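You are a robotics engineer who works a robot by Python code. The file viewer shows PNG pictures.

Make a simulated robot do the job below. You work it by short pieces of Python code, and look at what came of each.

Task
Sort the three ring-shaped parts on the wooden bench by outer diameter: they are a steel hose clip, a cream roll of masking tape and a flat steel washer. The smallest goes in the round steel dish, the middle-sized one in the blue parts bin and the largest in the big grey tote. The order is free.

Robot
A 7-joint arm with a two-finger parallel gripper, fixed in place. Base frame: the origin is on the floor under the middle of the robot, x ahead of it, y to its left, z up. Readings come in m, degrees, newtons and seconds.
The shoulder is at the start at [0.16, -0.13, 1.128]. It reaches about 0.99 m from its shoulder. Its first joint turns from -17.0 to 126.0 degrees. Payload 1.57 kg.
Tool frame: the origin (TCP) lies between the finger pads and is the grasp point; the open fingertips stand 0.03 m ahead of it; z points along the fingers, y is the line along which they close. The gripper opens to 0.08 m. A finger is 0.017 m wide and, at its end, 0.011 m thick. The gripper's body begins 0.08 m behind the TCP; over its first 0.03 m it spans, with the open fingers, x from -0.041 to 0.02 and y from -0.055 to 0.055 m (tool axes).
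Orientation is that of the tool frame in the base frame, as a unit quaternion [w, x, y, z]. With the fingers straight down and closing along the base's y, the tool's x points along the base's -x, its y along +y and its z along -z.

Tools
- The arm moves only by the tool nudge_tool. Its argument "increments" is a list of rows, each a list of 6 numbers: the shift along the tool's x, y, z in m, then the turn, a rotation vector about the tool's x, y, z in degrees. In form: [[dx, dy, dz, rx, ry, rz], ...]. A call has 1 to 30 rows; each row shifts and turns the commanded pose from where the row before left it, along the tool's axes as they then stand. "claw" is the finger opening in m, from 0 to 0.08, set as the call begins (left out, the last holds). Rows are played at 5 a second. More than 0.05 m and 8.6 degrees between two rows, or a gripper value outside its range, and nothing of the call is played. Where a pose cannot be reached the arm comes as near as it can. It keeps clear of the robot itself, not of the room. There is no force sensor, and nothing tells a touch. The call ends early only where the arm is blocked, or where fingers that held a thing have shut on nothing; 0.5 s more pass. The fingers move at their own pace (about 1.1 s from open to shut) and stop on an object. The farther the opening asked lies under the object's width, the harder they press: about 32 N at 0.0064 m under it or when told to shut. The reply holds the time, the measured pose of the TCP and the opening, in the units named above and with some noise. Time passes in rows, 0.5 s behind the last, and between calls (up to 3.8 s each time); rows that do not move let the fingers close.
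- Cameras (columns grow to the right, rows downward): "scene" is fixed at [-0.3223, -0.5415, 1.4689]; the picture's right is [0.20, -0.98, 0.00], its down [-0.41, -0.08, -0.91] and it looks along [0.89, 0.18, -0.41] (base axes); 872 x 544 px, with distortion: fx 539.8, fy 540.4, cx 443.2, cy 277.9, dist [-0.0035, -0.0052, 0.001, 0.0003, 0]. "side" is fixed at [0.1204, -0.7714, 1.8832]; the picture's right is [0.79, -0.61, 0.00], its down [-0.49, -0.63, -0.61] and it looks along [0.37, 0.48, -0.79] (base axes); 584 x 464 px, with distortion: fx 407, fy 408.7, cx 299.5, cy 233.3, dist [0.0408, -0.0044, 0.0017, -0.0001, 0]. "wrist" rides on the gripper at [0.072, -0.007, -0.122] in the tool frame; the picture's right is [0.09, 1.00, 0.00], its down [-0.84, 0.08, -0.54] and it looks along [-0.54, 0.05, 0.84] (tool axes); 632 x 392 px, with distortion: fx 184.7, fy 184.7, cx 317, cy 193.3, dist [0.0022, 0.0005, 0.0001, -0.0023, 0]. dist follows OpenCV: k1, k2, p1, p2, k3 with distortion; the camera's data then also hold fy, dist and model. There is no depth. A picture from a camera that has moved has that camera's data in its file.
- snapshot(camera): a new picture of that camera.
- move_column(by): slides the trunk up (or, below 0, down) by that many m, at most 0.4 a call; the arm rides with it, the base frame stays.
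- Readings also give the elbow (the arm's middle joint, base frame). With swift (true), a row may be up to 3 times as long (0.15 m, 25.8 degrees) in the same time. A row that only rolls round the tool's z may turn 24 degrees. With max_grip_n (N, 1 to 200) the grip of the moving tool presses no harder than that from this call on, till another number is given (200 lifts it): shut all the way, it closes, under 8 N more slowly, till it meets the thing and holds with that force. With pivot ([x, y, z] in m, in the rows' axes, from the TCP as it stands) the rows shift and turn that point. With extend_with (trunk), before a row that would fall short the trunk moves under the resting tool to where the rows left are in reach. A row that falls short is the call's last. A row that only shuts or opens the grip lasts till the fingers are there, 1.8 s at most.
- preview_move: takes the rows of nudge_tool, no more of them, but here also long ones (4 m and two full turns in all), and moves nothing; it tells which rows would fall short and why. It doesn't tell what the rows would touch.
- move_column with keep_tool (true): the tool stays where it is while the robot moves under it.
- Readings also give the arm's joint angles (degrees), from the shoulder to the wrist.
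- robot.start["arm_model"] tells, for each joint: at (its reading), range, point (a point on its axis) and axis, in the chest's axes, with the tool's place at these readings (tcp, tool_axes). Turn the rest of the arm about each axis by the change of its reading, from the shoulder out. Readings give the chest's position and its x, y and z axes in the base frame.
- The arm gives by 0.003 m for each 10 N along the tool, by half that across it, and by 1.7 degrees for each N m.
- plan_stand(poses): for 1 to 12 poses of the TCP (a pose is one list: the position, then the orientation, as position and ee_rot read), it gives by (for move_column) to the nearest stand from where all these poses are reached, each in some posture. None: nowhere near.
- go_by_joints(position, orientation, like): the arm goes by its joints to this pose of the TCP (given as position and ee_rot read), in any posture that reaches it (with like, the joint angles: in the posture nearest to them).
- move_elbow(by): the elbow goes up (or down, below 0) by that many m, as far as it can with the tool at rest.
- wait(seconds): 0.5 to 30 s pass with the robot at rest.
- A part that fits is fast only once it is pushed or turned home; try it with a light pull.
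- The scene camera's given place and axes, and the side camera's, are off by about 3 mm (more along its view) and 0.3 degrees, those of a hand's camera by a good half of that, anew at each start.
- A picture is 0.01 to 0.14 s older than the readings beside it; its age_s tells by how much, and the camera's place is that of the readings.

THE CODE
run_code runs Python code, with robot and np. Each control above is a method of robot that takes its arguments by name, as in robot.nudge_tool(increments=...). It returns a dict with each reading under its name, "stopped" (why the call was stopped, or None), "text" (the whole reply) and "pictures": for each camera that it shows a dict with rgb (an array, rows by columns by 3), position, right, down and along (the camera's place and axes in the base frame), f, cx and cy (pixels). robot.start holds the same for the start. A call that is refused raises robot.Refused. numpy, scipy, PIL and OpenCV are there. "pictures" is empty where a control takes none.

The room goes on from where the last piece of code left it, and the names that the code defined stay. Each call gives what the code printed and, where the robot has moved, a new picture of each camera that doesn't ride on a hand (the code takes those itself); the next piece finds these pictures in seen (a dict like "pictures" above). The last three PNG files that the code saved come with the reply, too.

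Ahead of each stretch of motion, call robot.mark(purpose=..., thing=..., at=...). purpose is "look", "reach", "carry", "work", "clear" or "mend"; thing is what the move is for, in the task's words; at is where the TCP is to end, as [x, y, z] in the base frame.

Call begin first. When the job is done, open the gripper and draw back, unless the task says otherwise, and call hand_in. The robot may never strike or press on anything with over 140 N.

Request:
begin()

```text
The code runs in /workdir/runs/start0.
t: 0.0
position: [0.4345, -0.0226, 1.3235]
ee_rot: [-0.001, 0.0, 1.0, 0.001]
finger_gap: 0.0802
joint angles: [3.6, -15.9, 18.7, 107.5, 5.0, 87.6, 14.2]
elbow: [0.0854, -0.1138, 1.5244]
trunk travel left (down, up): [-0.703, 0.087]
chest position: [0.1618, -0.0005, 1.1271]
chest axes: [[1.0, -0.0002, -0.0013], [0.0002, 1.0, 0.0011], [0.0013, -0.0011, 1.0]]
at 0 s; pictures: scene, side
```

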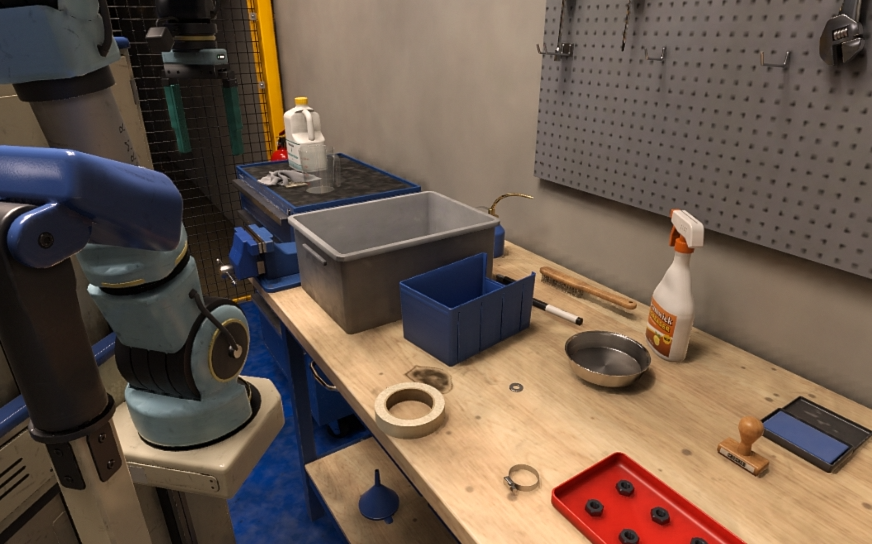

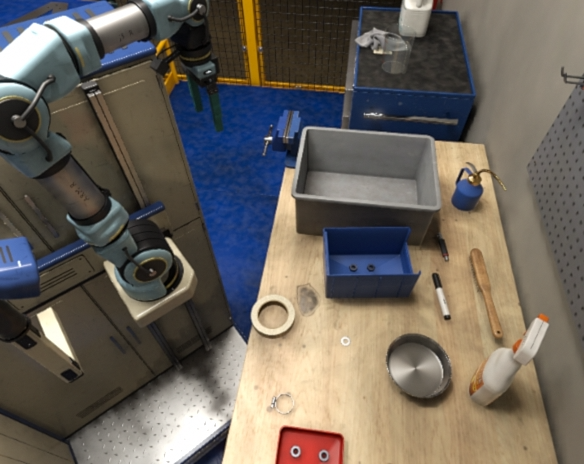

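```python
import cv2, json
from PIL import Image
s=robot.start
for k,v in s.items():
    if k!='pictures': print(k, v)
for c,p in s['pictures'].items():
    print(c,{k:(v if k!='rgb' else v.shape) for k,v in p.items()})
print([m for m in dir(robot) if not m.startswith('_')])
def crop(p,box,sc,name):
    im=Image.fromarray(p['rgb'] if isinstance(p,dict) else p).crop(box)
    im=im.resize((im.width*sc,im.height*sc),Image.BICUBIC); im.save(name)
crop(s['pictures']['scene'],(350,320,670,520),4,'a.png')
crop(s['pictures']['side'],(230,270,470,440),5,'b.png')
w=robot.snapshot(camera='wrist')
print(w['text'])
Image.fromarray(w['pictures']['wrist']['rgb']).save('w.png')
```

```text
stopped None
text t: 0.0
position: [0.4345, -0.0226, 1.3235]
ee_rot: [-0.001, 0.0, 1.0, 0.001]
finger_gap: 0.0802
joint angles: [3.6, -15.9, 18.7, 107.5, 5.0, 87.6, 14.2]
elbow: [0.0854, -0.1138, 1.5244]
trunk travel left (down, up): [-0.703, 0.087]
chest position: [0.1618, -0.0005, 1.1271]
chest axes: [[1.0, -0.0002, -0.0013], [0.0002, 1.0, 0.0011], [0.0013, -0.0011, 1.0]]
t 0.0
position [0.4345, -0.0226, 1.3235]
ee_rot [-0.001, 0.0, 1.0, 0.001]
finger_gap 0.0802
joint angles [3.6, -15.9, 18.7, 107.5, 5.0, 87.6, 14.2]
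elbow [0.0854, -0.1138, 1.5244]
trunk travel left (down, up) [-0.703, 0.087]
chest position [0.1618, -0.0005, 1.1271]
chest axes [[1.0, -0.0002, -0.0013], [0.0002, 1.0, 0.0011], [0.0013, -0.0011, 1.0]]
arm_model {'at': [3.58, -15.93, 18.67, 107.55, 5.04, 87.58, 14.2], 'range': [[-15.0, 124.0], [-18.0, 155.0], [-147.0, 147.0], [2.0, 147.0], [-164.0, 164.0], [-115.0, 115.0], [-172.0, 172.0]], 'point': [[-0.0014, -0.1288, -0.0996], [-0.0015, -0.1287, 0.0004], [-0.0348, -0.1265, 0.1166], [-0.0761, -0.1111, 0.3978], [0.0353, -0.0793, 0.4319], [0.2706, -0.0198, 0.422], [0.2707, -0.0199, 0.352]], 'axis': [[0.0013, -0.0011, -1.0], [0.0624, 0.998, -0.0011], [-0.2752, 0.0182, 0.9612], [-0.2479, 0.9647, -0.0893], [0.9686, 0.2451, -0.041], [-0.2454, 0.9694, -0.0016], [0.0016, -0.0012, -1.0]], 'slides': [False, False, False, False, False, False, False], 'tcp': [0.2709, -0.0201, 0.197], 'tool_axes': [[-1.0, -0.0001, -0.0016], [-0.0001, 1.0, -0.0012], [0.0016, -0.0012, -1.0]]}
scene {'position': array([-0.3223, -0.5415,  1.4689]), 'right': array([ 0.1967, -0.9805,  0.    ]), 'down': array([-0.4063, -0.0815, -0.9101]), 'along': array([ 0.8923,  0.179 , -0.4144]), 'f': 539.8, 'cx': 443.2, 'cy': 277.9, 'fy': 540.4, 'dist': array([-0.0035, -0.0052,  0.001 ,  0.0003,  0.    ]), 'model': 'radial', 'age_s': 0.042, 'rgb': (544, 872, 3)}
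wrist {'position': array([ 0.3635, -0.0301,  1.4434]), 'right': array([-0.093 ,  0.9957,  0.0019]), 'down': array([0.8369, 0.0772, 0.5419]), 'along': array([ 0.5395,  0.052 , -0.8404]), 'f': 184.7, 'cx': 317.0, 'cy': 193.3, 'fy': 184.7, 'dist': array([ 0.0022,  0.0005,  0.0001, -0.0023,  0.    ]), 'model': 'radial', 'age_s': 0.037, 'rgb': (392, 632, 3)}
side {'position': array([ 0.1204, -0.7714,  1.8832]), 'right': array([ 0.7904, -0.6126,  0.    ]), 'down': array([-0.4853, -0.6262, -0.6102]), 'along': array([ 0.3738,  0.4823, -0.7922]), 'f': 407.0, 'cx': 299.5, 'cy': 233.3, 'fy': 408.7, 'dist': array([ 0.0408, -0.0044,  0.0017, -0.0001,  0.    ]), 'model': 'radial', 'age_s': 0.031, 'rgb': (464, 584, 3)}
['Refused', 'start']
taken
at 0 s; pictures: a.png, b.png, w.png
```

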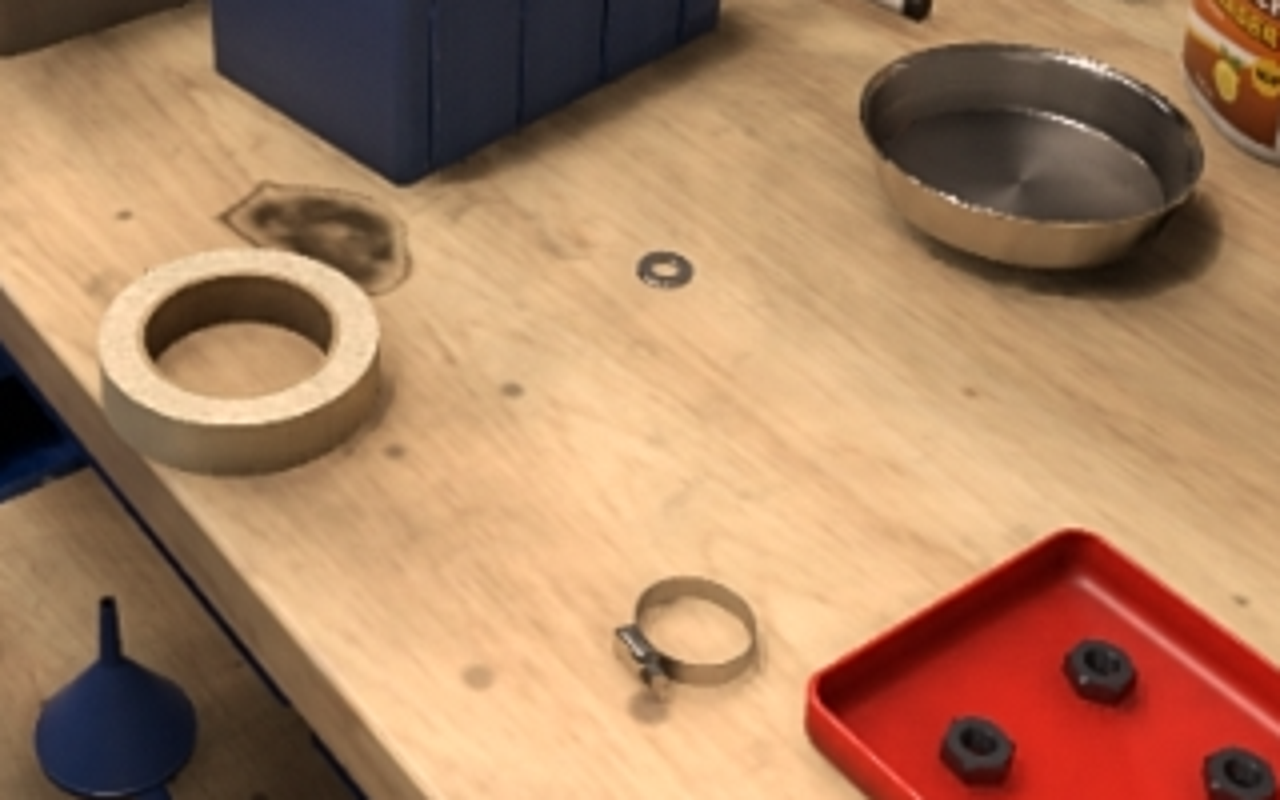

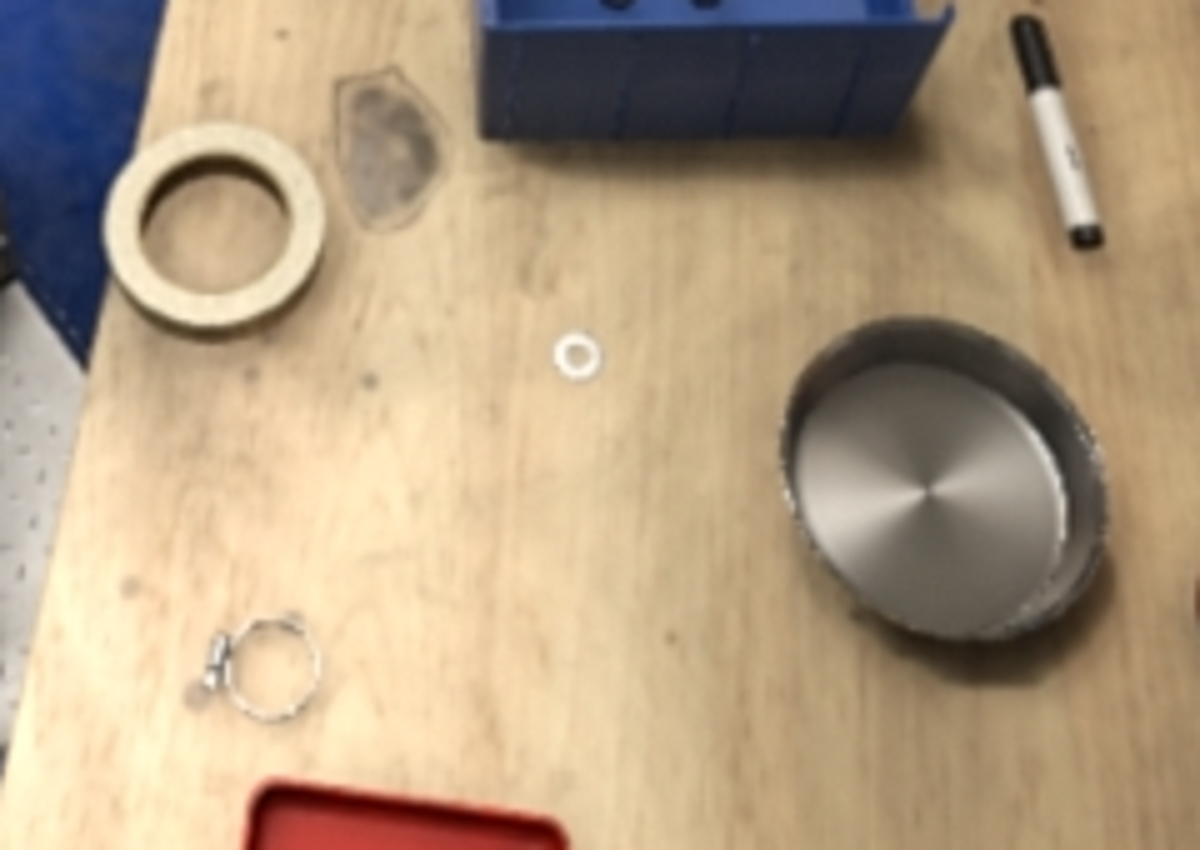

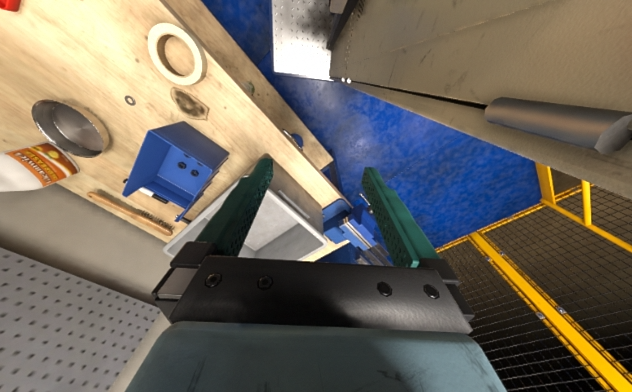

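```python
from scipy.spatial.transform import Rotation as Rot
from scipy.optimize import least_squares
def K(p): return np.array([[p['f'],0,p['cx']],[0,p.get('fy',p['f']),p['cy']],[0,0,1.]])
def Rm(p): return np.array([p['right'],p['down'],p['along']])
def ray(p,uv):
    n=cv2.undistortPoints(np.array([[uv]],float),K(p),np.array(p['dist'],float))[0,0]
    d=Rm(p).T@np.array([n[0],n[1],1.]); return np.array(p['position']),d/np.linalg.norm(d)
def proj(p,X):
    X=np.atleast_2d(np.array(X,float)); Xc=(X-p['position'])@Rm(p).T
    return cv2.projectPoints(Xc,np.zeros(3),np.zeros(3),K(p),np.array(p['dist'],float))[0][:,0]
def onz(p,uv,z):
    o,d=ray(p,uv); return o+d*(z-o[2])/d[2]
def tri(*obs):
    A=np.zeros((3,3));b=np.zeros(3)
    rs=[ray(p,uv) for p,uv in obs]
    for o,d in rs:
        M=np.eye(3)-np.outer(d,d);A+=M;b+=M@o
    X=np.linalg.solve(A,b)
    return X,[round(float(np.linalg.norm(np.cross(X-o,d))),4) for o,d in rs]
def avg(cam,n=6):
    ps=[robot.snapshot(camera=cam)['pictures'][cam] for _ in range(n)]
    p=dict(ps[-1]); p['rgb']=np.mean([q['rgb'].astype(float) for q in ps],0).round().astype(np.uint8)
    for k in ['position','right','down','along']: p[k]=np.mean([q[k] for q in ps],0)
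    return p
SC=avg('scene');SD=avg('side');W0=avg('wrist')
def cp(box,sc,uv): return (box[0]+(uv[0]+.5)/sc-.5, box[1]+(uv[1]+.5)/sc-.5)
A=lambda u,v:cp((350,320),4,(u,v)); B=lambda u,v:cp((230,270),5,(u,v))
print('washer',tri((SC,A(665,269)),(SD,B(577,355))))
print('washer3',tri((SC,A(665,269)),(SD,B(577,355)),(W0,(130,100.5))))
print('knot',tri((SC,A(512,389)),(SD,B(369,381))))
print('knot',tri((SC,A(394,451)),(SD,B(251,375))))
print('knot',tri((SC,A(478,677)),(SD,B(131,587))))
print('knot',tri((SC,A(124,215)),(SD,B(282,34))))
print('knot',tri((SC,A(969,392)),(SD,B(671,637))))
print('dish c',tri((SC,A(1025,182)),(SD,B(928,492))))
print('tape top',tri((SC,A(240,333)),(SD,B(214,224))))
print('clip top',tri((SC,A(696,620)),(SD,B(273,670))))
crop(SC,(270,170,570,380),4,'a.png')
crop(SD,(280,110,470,310),5,'b.png')
crop(W0,(0,0,340,280),4,'w.png')
```

```text
washer (array([ 0.46444809, -0.51350119,  0.90650995]), [0.0008, 0.0008])
washer3 (array([ 0.46827081, -0.51194143,  0.90114316]), [0.0025, 0.0022, 0.0018])
knot (array([ 0.37403544, -0.45931522,  0.90438523]), [0.001, 0.001])
knot (array([ 0.32962997, -0.41979144,  0.90308681]), [0.0014, 0.0014])
knot (array([ 0.22499393, -0.46846252,  0.90182372]), [0.0008, 0.0008])
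knot (array([ 0.45956899, -0.27035692,  0.90435168]), [0.0018, 0.0018])
knot (array([ 0.40968169, -0.63990497,  0.90344539]), [0.001, 0.001])
dish c (array([ 0.54694009, -0.66884335,  0.91826552]), [0.0002, 0.0002])
tape top (array([ 0.35622742, -0.35222632,  0.92879199]), [0.0018, 0.0018])
clip top (array([ 0.25469201, -0.54053327,  0.91218635]), [0.0016, 0.0016])
at 0 s; pictures: a.png, b.png, w.png
```

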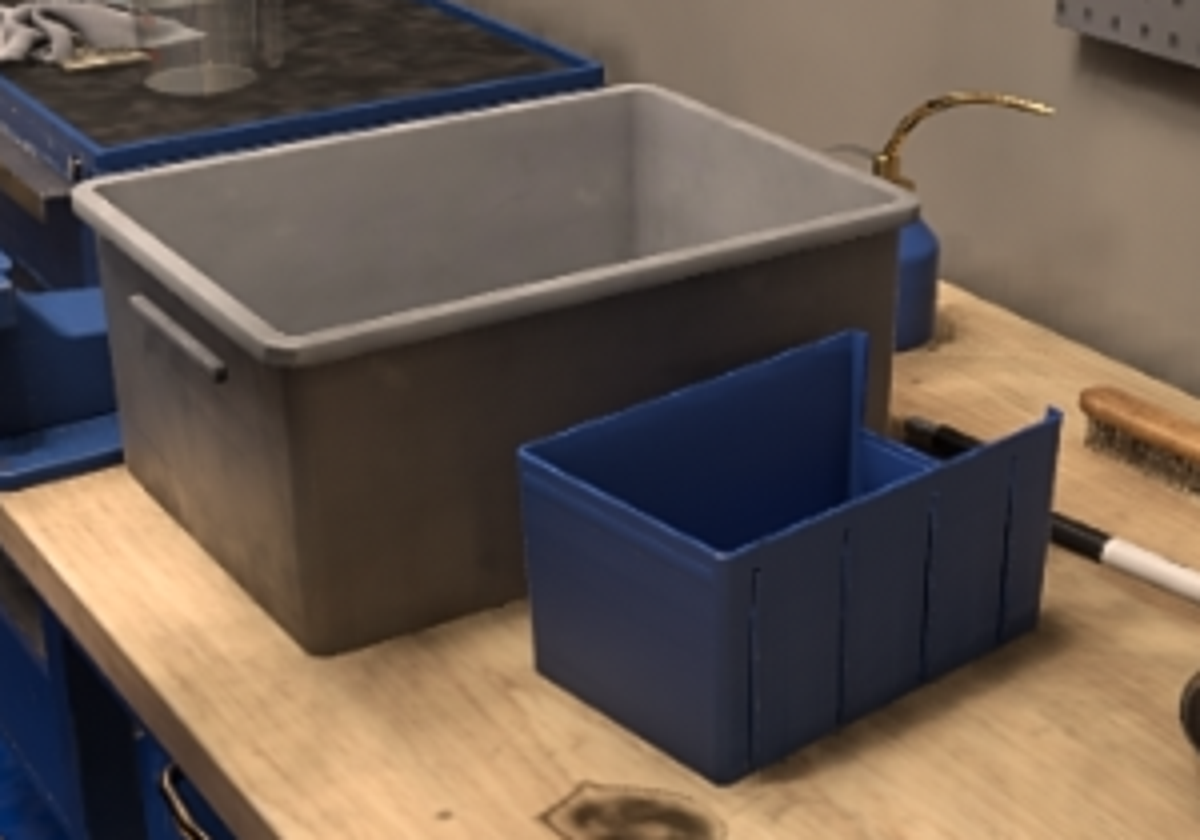

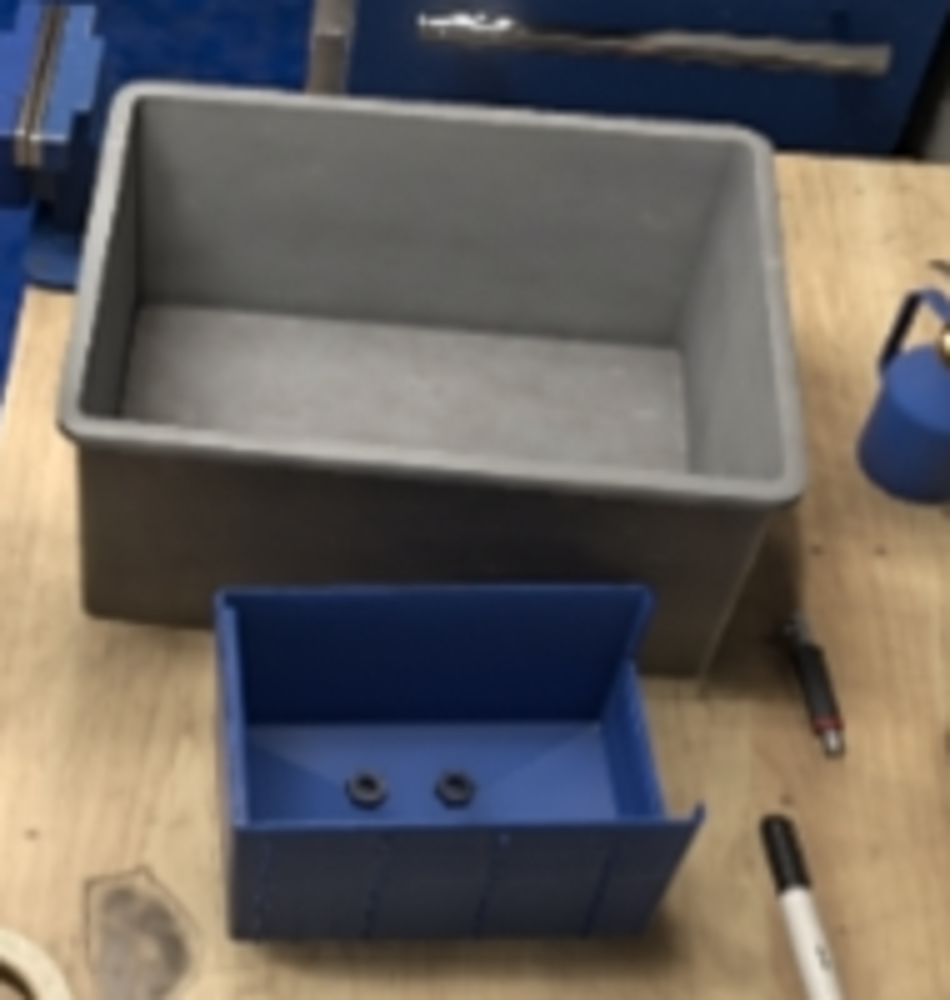

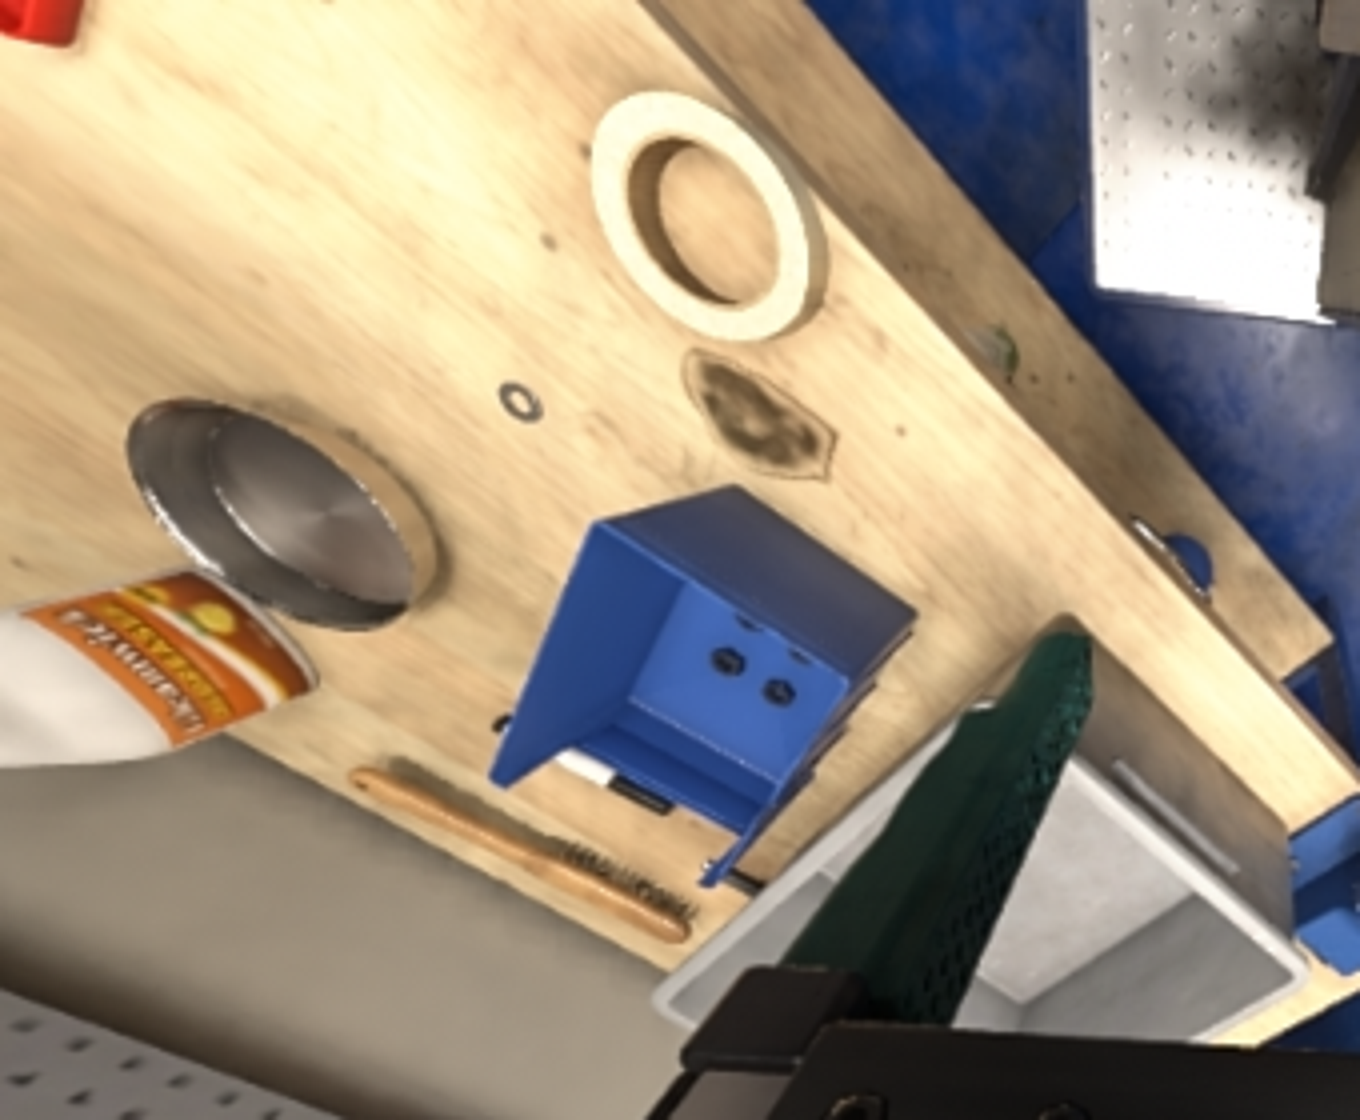

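```python
A2=lambda u,v:cp((270,170),4,(u,v)); B2=lambda u,v:cp((280,110),5,(u,v)); C=lambda u,v:cp((0,0),4,(u,v))
np.set_printoptions(precision=4,suppress=True,linewidth=150)
print('tote', tri((SC,A2(283,352)),(SD,B2(68,425))), tri((SC,A2(80,195)),(SD,B2(125,90))), tri((SC,A2(645,87)),(SD,B2(762,137))), tri((SC,A2(914,203)),(SD,B2(795,492))),sep='\n')
print('bin', tri((SC,A2(722,558)),(SD,B2(237,826)),(W0,C(597,523))), tri((SC,A2(521,451)),(SD,B2(221,594)),(W0,C(848,680))), tri((SC,A2(860,332)),(SD,B2(650,590)),(W0,C(708,882))), tri((SC,A2(1056,412)),(SD,B2(699,815)),(W0,C(496,780))),sep='\n')
print('nuts',tri((SD,B2(455,788)),(W0,C(778,691))),tri((SD,B2(367,789)),(W0,C(800,650))))
print('knots3')
print(tri((SC,A(512,389)),(SD,B(369,381)),(W0,C(548,241))))
print(tri((SC,A(124,215)),(SD,B(282,34)),(W0,C(900,430))))
print(tri((SC,A(665,269)),(SD,B(577,355)),(W0,C(521,401))))
print('dish',tri((SC,A(1025,182)),(SD,B(928,492)),(W0,C(330,515))))
def circ(p,pts,z):
    P=np.array([onz(p,q,z)[:2] for q in pts])
    r=least_squares(lambda x:np.linalg.norm(P-x[:2],axis=1)-x[2],[*P.mean(0),.02]); return r.x, np.abs(r.fun).max().round(4)
print('tape out',circ(SD,[B(104,228),B(325,220),B(215,122),B(213,328)],.927),circ(SC,[A(99,350),A(380,325),A(245,249),A(230,423)],.927))
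print('tape in',circ(SD,[B(139,228),B(291,222),B(215,155),B(213,296)],.927),circ(SC,[A(144,345),A(334,325),A(245,275),A(230,398)],.927))
print('clip',circ(SD,[B(226,668),B(320,668),B(272,620),B(272,718)],.911),circ(SC,[A(636,612),A(755,628),A(693,576),A(700,665)],.911))
print('washer',circ(SD,[B(553,355),B(601,355),B(577,331),B(577,380)],.904),circ(SC,[A(637,269),A(693,269),A(665,251),A(665,287)],.904))
for z in (.935,.94,.945,.95):print('dish rim',z,circ(SD,[B(783,460),B(1106,500),B(915,317),B(975,640)],z),circ(SC,[A(862,105),A(1202,160),A(1000,44),A(1070,224)],z))
print('spray top',tri((SC,(685,213)),(SD,(541,322))), 'base',onz(SC,(667,352),.9),onz(SD,(487,392),.9))
print('tray',[onz(SC,q,.92) for q in [(553,492),(618,453)]])
crop(W0,(140,130,500,340),4,'w.png')
crop(SC,(120,0,280,170),6,'a.png')
crop(SD,(140,20,260,150),8,'b.png')
```

```text
tote
(array([ 0.5667, -0.1661,  1.0795]), [0.0018, 0.0018])
(array([0.7637, 0.0337, 1.0814]), [0.0008, 0.0008])
(array([ 1.0369, -0.2379,  1.0844]), [0.0027, 0.0027])
(array([ 0.8346, -0.4373,  1.0834]), [0.0025, 0.0025])
bin
(array([ 0.5027, -0.389 ,  1.0238]), [0.0027, 0.0028, 0.0015])
(array([ 0.5882, -0.2732,  1.0252]), [0.0033, 0.0025, 0.0027])
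(array([ 0.7702, -0.4134,  1.0252]), [0.005, 0.0013, 0.0054])
(array([ 0.6869, -0.5244,  1.0242]), [0.0039, 0.0021, 0.0031])
nuts (array([ 0.6658, -0.3964,  0.9064]), [0.0009, 0.0009]) (array([ 0.6251, -0.3677,  0.91  ]), [0.0, 0.0])
knots3
(array([ 0.3765, -0.4578,  0.9001]), [0.0021, 0.0019, 0.0015])
(array([ 0.4612, -0.2687,  0.9018]), [0.002, 0.0022, 0.0011])
(array([ 0.4675, -0.5119,  0.9014]), [0.0028, 0.0017, 0.0022])
dish (array([ 0.5529, -0.6679,  0.9101]), [0.0043, 0.0022, 0.0032])
tape out (array([ 0.3575, -0.3524,  0.0571]), np.float64(0.0004)) (array([ 0.3608, -0.3493,  0.0562]), np.float64(0.0004))
tape in (array([ 0.3569, -0.3537,  0.0391]), np.float64(0.0002)) (array([ 0.3589, -0.3496,  0.0388]), np.float64(0.0005))
clip (array([ 0.2549, -0.5413,  0.0211]), np.float64(0.0002)) (array([ 0.257 , -0.5387,  0.0206]), np.float64(0.0001))
washer (array([ 0.465 , -0.5138,  0.0125]), np.float64(0.0004)) (array([ 0.4687, -0.5125,  0.0128]), np.float64(0.0005))
dish rim 0.935 (array([ 0.5526, -0.668 ,  0.0748]), np.float64(0.0008)) (array([ 0.5671, -0.6698,  0.0758]), np.float64(0.0007))
dish rim 0.94 (array([ 0.5503, -0.6685,  0.0744]), np.float64(0.0008)) (array([ 0.5587, -0.6686,  0.0751]), np.float64(0.0007))
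dish rim 0.945 (array([ 0.548 , -0.6691,  0.074 ]), np.float64(0.0008)) (array([ 0.5504, -0.6674,  0.0744]), np.float64(0.0007))
dish rim 0.95 (array([ 0.5457, -0.6696,  0.0736]), np.float64(0.0008)) (array([ 0.5421, -0.6661,  0.0737]), np.float64(0.0007))
spray top (array([ 0.6826, -0.7822,  1.1726]), [0.0041, 0.0041]) base [ 0.6467 -0.7935  0.9   ] [ 0.6451 -0.8049  0.9   ]
tray [array([ 0.2242, -0.5788,  0.92  ]), array([ 0.3158, -0.6691,  0.92  ])]
at 0 s; pictures: w.png, a.png, b.png
```

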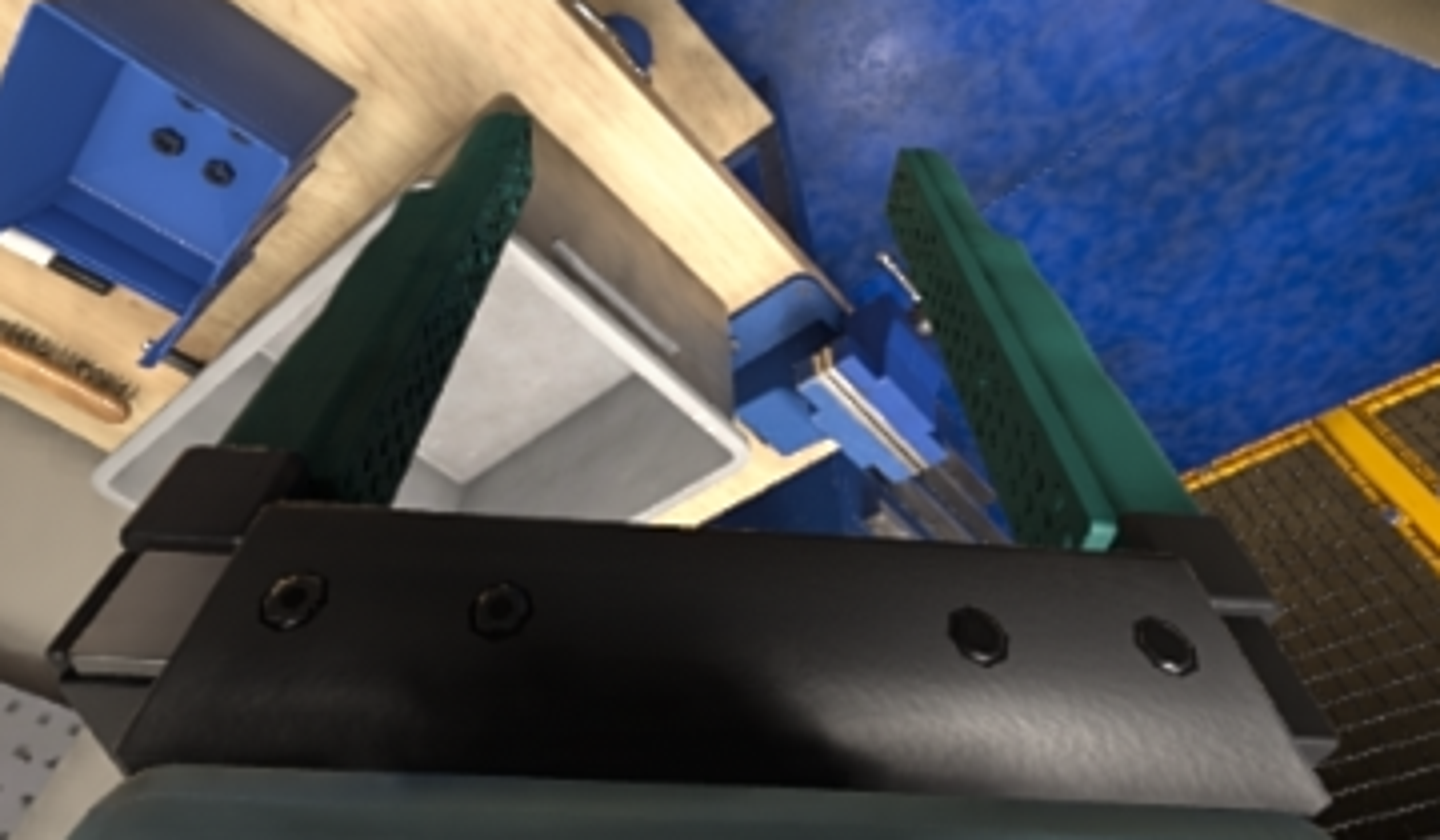

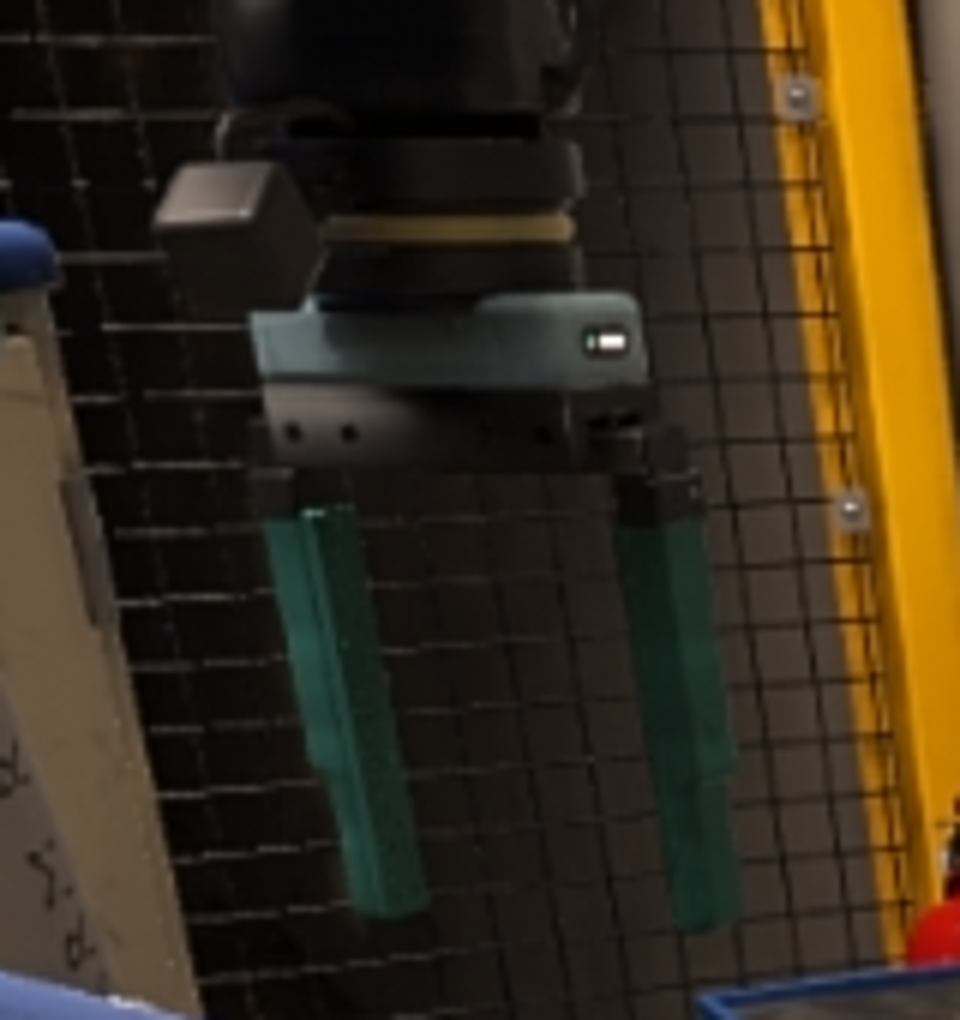

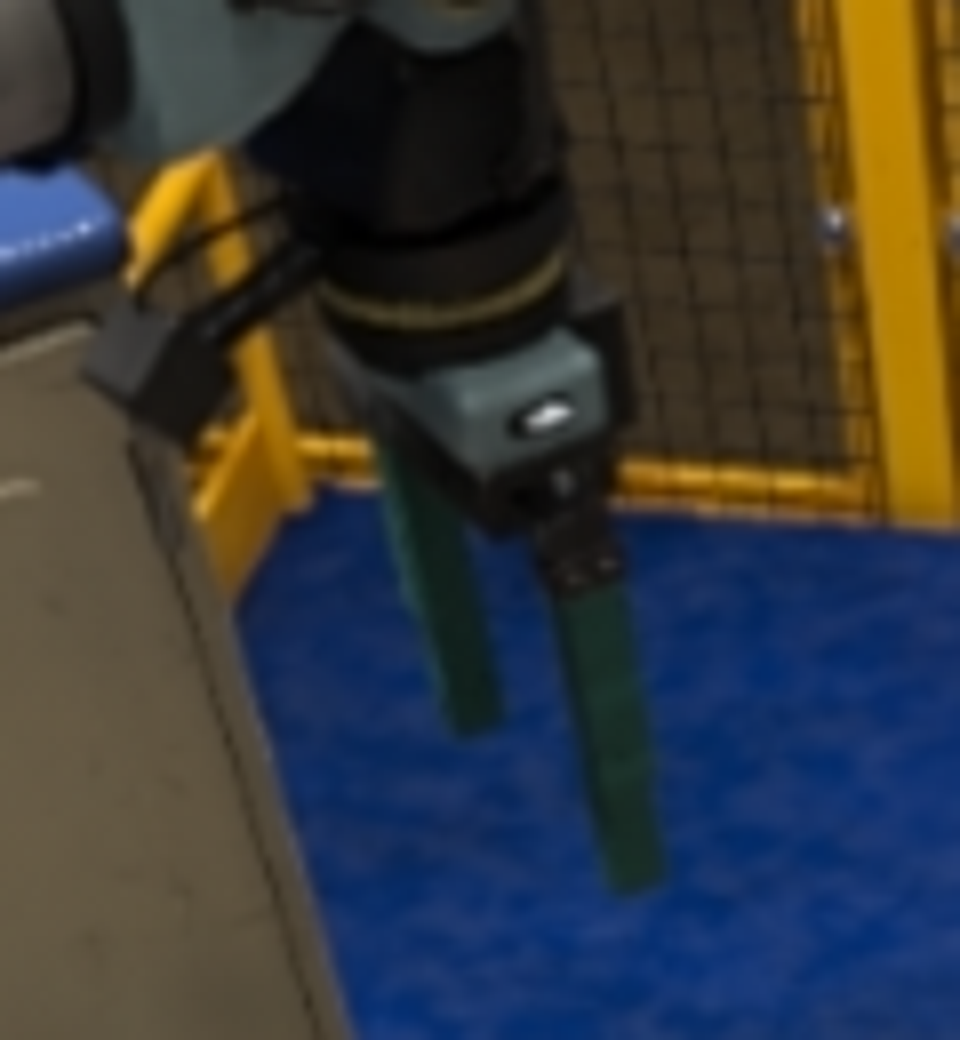

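```python
from scipy.interpolate import BSpline
def Rq(q): return Rot.from_quat([q[1],q[2],q[3],q[0]])
def qR(R): q=R.as_quat(); return [q[3],q[0],q[1],q[2]]
def Rdown(yang):  # fingers down, tool y at heading yang (deg)
    a=np.radians(yang); y=np.array([np.cos(a),np.sin(a),0]); z=np.array([0,0,-1.]); return Rot.from_matrix(np.c_[np.cross(y,z),y,z])
def state(n=6):
    rs=[robot.snapshot(camera='wrist') for _ in range(n)]
    return rs
rs=state(4)
print(rs[0].keys())
for r in rs: print(r.get('position'),r.get('ee_rot'),r['pictures']['wrist']['position'],r['pictures']['wrist']['along'])
def path(P0,R0,ctrl,R1,vmax=0.04,acc=0.012,vend=0.006,rmax=7.0,rot_span=(0,1)):
    pts=np.array([P0]+list(ctrl),float); k=min(2,len(pts)-1); n=len(pts)
    t=np.r_[[0]*k,np.linspace(0,1,n-k+1),[1]*k]; sp=BSpline(t,pts,k)
    X=sp(np.linspace(0,1,800)); s=np.r_[0,np.cumsum(np.linalg.norm(np.diff(X,axis=0),axis=1))]; L=s[-1]
    v=np.minimum(vmax,np.minimum(np.sqrt(2*acc*s+0.003**2),np.sqrt(2*acc*0.6*(L-s)+(vend/3)**2)))
    T=np.r_[0,np.cumsum(np.diff(s)/(0.5*(v[1:]+v[:-1])))]
    N=max(2,int(np.ceil(T[-1]))); rv=(R0.inv()*R1).as_rotvec()
    while True:
        ss=np.interp(np.linspace(0,T[-1],N+1),T,s)
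        Ps=np.c_[[np.interp(ss,s,X[:,i]) for i in range(3)]].T
        u=np.clip((np.linspace(0,1,N+1)-rot_span[0])/(rot_span[1]-rot_span[0]),0,1); u=u*u*(3-2*u)
        if np.degrees(np.linalg.norm(rv))*np.diff(u).max()<=rmax: break
        N+=1
    Rs=[R0*Rot.from_rotvec(rv*x) for x in u]
    rows=[[*map(float,Rs[i].inv().apply(Ps[i+1]-Ps[i])),*map(float,np.degrees((Rs[i].inv()*Rs[i+1]).as_rotvec()))] for i in range(N)]
    return rows,Ps
ZT=0.900
tape=np.array([0.3590,-0.3510]); ya=60
g=tape+0.0477*np.array([np.cos(np.radians(ya)),np.sin(np.radians(ya))])
P=np.array(s['position']);R=Rq(s['ee_rot'])
rows,Ps=path(P,R,[[g[0],g[1],1.20],[g[0],g[1],1.01]],Rdown(ya))
print(len(rows),g); print(Ps)
print(robot.preview_move(increments=rows)['text'])
poses=[[*g,.935,*qR(Rdown(60))],[.78,-.15,.94,*qR(Rdown(60))],[.78,-.15,1.17,*qR(Rdown(60))],[.256,-.54,.93,*qR(Rdown(53))],[.69,-.44,.935,*qR(Rdown(53))],[.467,-.512,.93,*qR(Rdown(53))],[.55,-.668,.935,*qR(Rdown(53))]]
print(robot.plan_stand(poses=[[float(x) for x in p] for p in poses])['text'])
```

```text
dict_keys(['stopped', 'text', 'taken', 'pictures'])
None None [ 0.3635 -0.0301  1.4434] [ 0.5395  0.052  -0.8404]
None None [ 0.3635 -0.0301  1.4434] [ 0.5395  0.052  -0.8404]
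None None [ 0.3635 -0.0301  1.4434] [ 0.5395  0.052  -0.8404]
None None [ 0.3635 -0.0301  1.4434] [ 0.5395  0.052  -0.8404]
16 [ 0.3828 -0.3097]
[[ 0.4345 -0.0226  1.3235]
 [ 0.4331 -0.0302  1.3202]
 [ 0.43   -0.0475  1.3124]
 [ 0.4252 -0.0745  1.2995]
 [ 0.4192 -0.1076  1.282 ]
 [ 0.4134 -0.1402  1.2627]
 [ 0.4077 -0.1715  1.2416]
 [ 0.4023 -0.2014  1.2183]
 [ 0.3973 -0.2292  1.1926]
 [ 0.3928 -0.2543  1.1641]
 [ 0.389  -0.2758  1.1328]
 [ 0.386  -0.2923  1.0995]
 [ 0.3842 -0.3022  1.0696]
 [ 0.3833 -0.3071  1.0452]
 [ 0.383  -0.3091  1.027 ]
 [ 0.3829 -0.3096  1.0152]
 [ 0.3828 -0.3097  1.01  ]]
would fall short: row 3, 4, 5, 6, 7 (row 3: joint 2 at its end (1 is at the shoulder); short by 0.009 m and 0.0 degrees; another posture of the arm reaches the last pose; with extend_with the robot looks for a place from which the rows are in reach)
by: -0.1
at 0 s; pictures: scene, side
```

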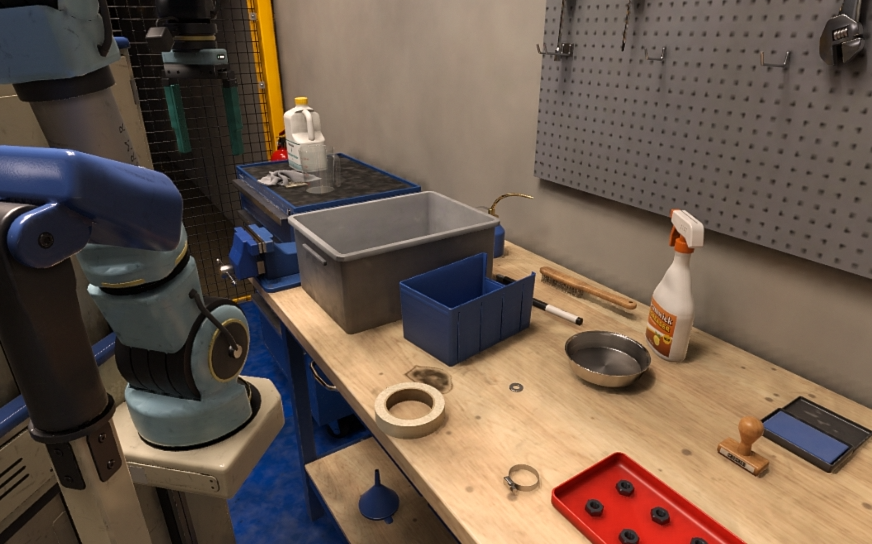

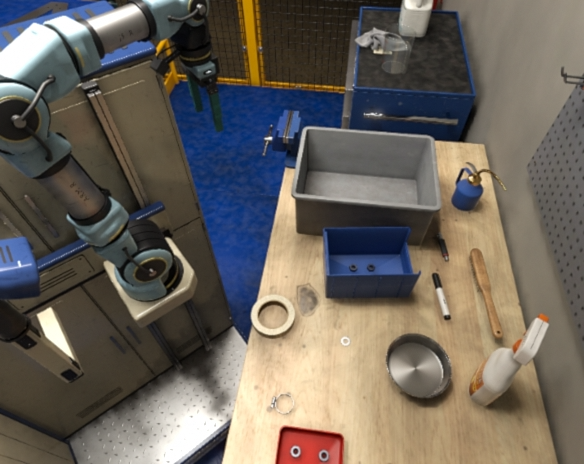

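```python
fl=lambda p:[float(x) for x in p]
for p in poses: print(np.round(p[:3],3),robot.plan_stand(poses=[fl(p)])['text'])
for ya,sg in [(60,1),(60,-1),(90,-1),(110,-1),(135,-1),(45,1),(30,1)]:
    g=tape+sg*0.0477*np.array([np.cos(np.radians(ya)),np.sin(np.radians(ya))])
    rows,Ps=path(P,R,[[.50,-.16,1.29],[g[0],g[1],1.17],[g[0],g[1],.935]],Rdown(ya))
    print(ya,sg,g,len(rows),robot.plan_stand(poses=[fl([*g,.935,*qR(Rdown(ya))])])['text'],robot.preview_move(increments=rows)['text'])
```

```text
[ 0.383 -0.31   0.935] by: -0.1
[ 0.78 -0.15  0.94] by: 0.0
[ 0.78 -0.15  1.17] by: 0.0
[ 0.256 -0.54   0.93 ] by: 0.0
[ 0.69  -0.44   0.935] by: 0.0
[ 0.467 -0.512  0.93 ] by: 0.0
[ 0.55  -0.668  0.935] by: 0.0
60 1 [ 0.3828 -0.3097] 19 by: -0.1 would fall short: row 17 (row 17: joint 4 at its end (1 is at the shoulder); short by 0.019 m and 1.0 degrees; the last pose is in reach with the trunk moved by -0.05 m; with extend_with the robot looks for a place from which the rows are in reach)
60 -1 [ 0.3352 -0.3923] 20 by: 0.0 every row is in reach
90 -1 [ 0.359  -0.3987] 20 by: 0.0 every row is in reach
110 -1 [ 0.3753 -0.3958] 20 by: 0.0 every row is in reach
135 -1 [ 0.3927 -0.3847] 20 by: 0.0 every row is in reach
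45 1 [ 0.3927 -0.3173] 19 by: 0.0 every row is in reach
30 1 [ 0.4003 -0.3271] 19 by: 0.0 every row is in reach
at 0 s; pictures: scene, side
```

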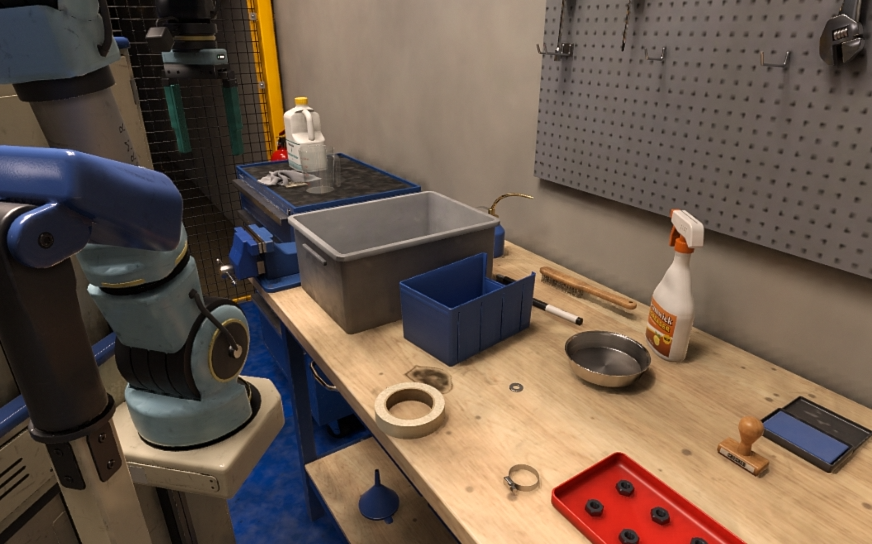

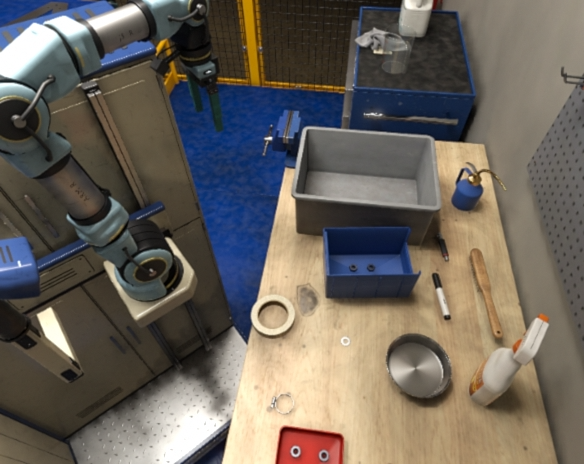

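```python
LOG=[]
def go(ctrl,R1=None,claw=None,pre=None,**kw):
    global P,R,last
    R1=R if R1 is None else R1
    ex={k:kw.pop(k) for k in ['max_grip_n'] if k in kw}
    rows,Ps=path(P,R,ctrl,R1,**kw)
    assert len(rows)<=30,len(rows)
    pv=robot.preview_move(increments=rows)['text']
    if 'every row' not in pv: print('NOT MOVED',pv); raise RuntimeError(pv)
    if claw is not None: ex['claw']=claw
    last=robot.nudge_tool(increments=rows,**ex)
    P=np.array(ctrl[-1],float);R=R1
    print(len(rows),'rows; stopped',last['stopped'],'pos',last['position'],'err',np.array(last['position'])-P,'rot err',np.degrees((R.inv()*Rq(last['ee_rot'])).as_rotvec()).round(2),'gap',last['finger_gap'],'j',last['joint angles'],'chest',last['chest position'])
    LOG.append((P.copy(),R,last)); return last
ya=75
g=tape-0.0477*np.array([np.cos(np.radians(ya)),np.sin(np.radians(ya))])
robot.mark(purpose='reach',thing='cream roll of masking tape',at=fl([*g,.934]))
r=go([[.495,-.16,1.29],[g[0]+.01,g[1],1.16],[g[0],g[1],.995]],Rdown(ya),claw=0.05)
print(r['text'],r['pictures'].keys())
W1=avg('wrist'); print({k:v for k,v in W1.items() if k!='rgb'})
crop(W1,(0,0,632,392),2,'w.png')
```

```text
19 rows; stopped None pos [0.3475, -0.3983, 0.9965] err [ 0.0008 -0.0012  0.0015] rot err [ 0.33 -0.16 -0.07] gap 0.0502 j [33.1, 12.0, -23.7, 139.9, 9.6, 29.1, -49.7] chest [0.1617, -0.0009, 1.1271]
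t: 4.8
position: [0.3475, -0.3983, 0.9965]
ee_rot: [0.001, 0.13, 0.992, -0.003]
finger_gap: 0.0502
joint angles: [33.1, 12.0, -23.7, 139.9, 9.6, 29.1, -49.7]
elbow: [0.2521, -0.2097, 1.515]
joints allow a turn about the tool's z of: [280.0, -200.0]
trunk travel left (down, up): [-0.703, 0.087]
chest position: [0.1617, -0.0009, 1.1271]
chest axes: [[1.0, 0.0, -0.0013], [0.0, 1.0, 0.0014], [0.0013, -0.0014, 1.0]] dict_keys([])
{'position': array([ 0.2764, -0.383 ,  1.1157]), 'right': array([ 0.1684,  0.9857, -0.0053]), 'down': array([ 0.8279, -0.1386,  0.5434]), 'along': array([ 0.5348, -0.0958, -0.8395]), 'f': 184.7, 'cx': 317.0, 'cy': 193.3, 'fy': 184.7, 'dist': array([ 0.0022,  0.0005,  0.0001, -0.0023,  0.    ]), 'model': 'radial', 'age_s': 0.035}
at 5 s; pictures: scene, side, w.png
```

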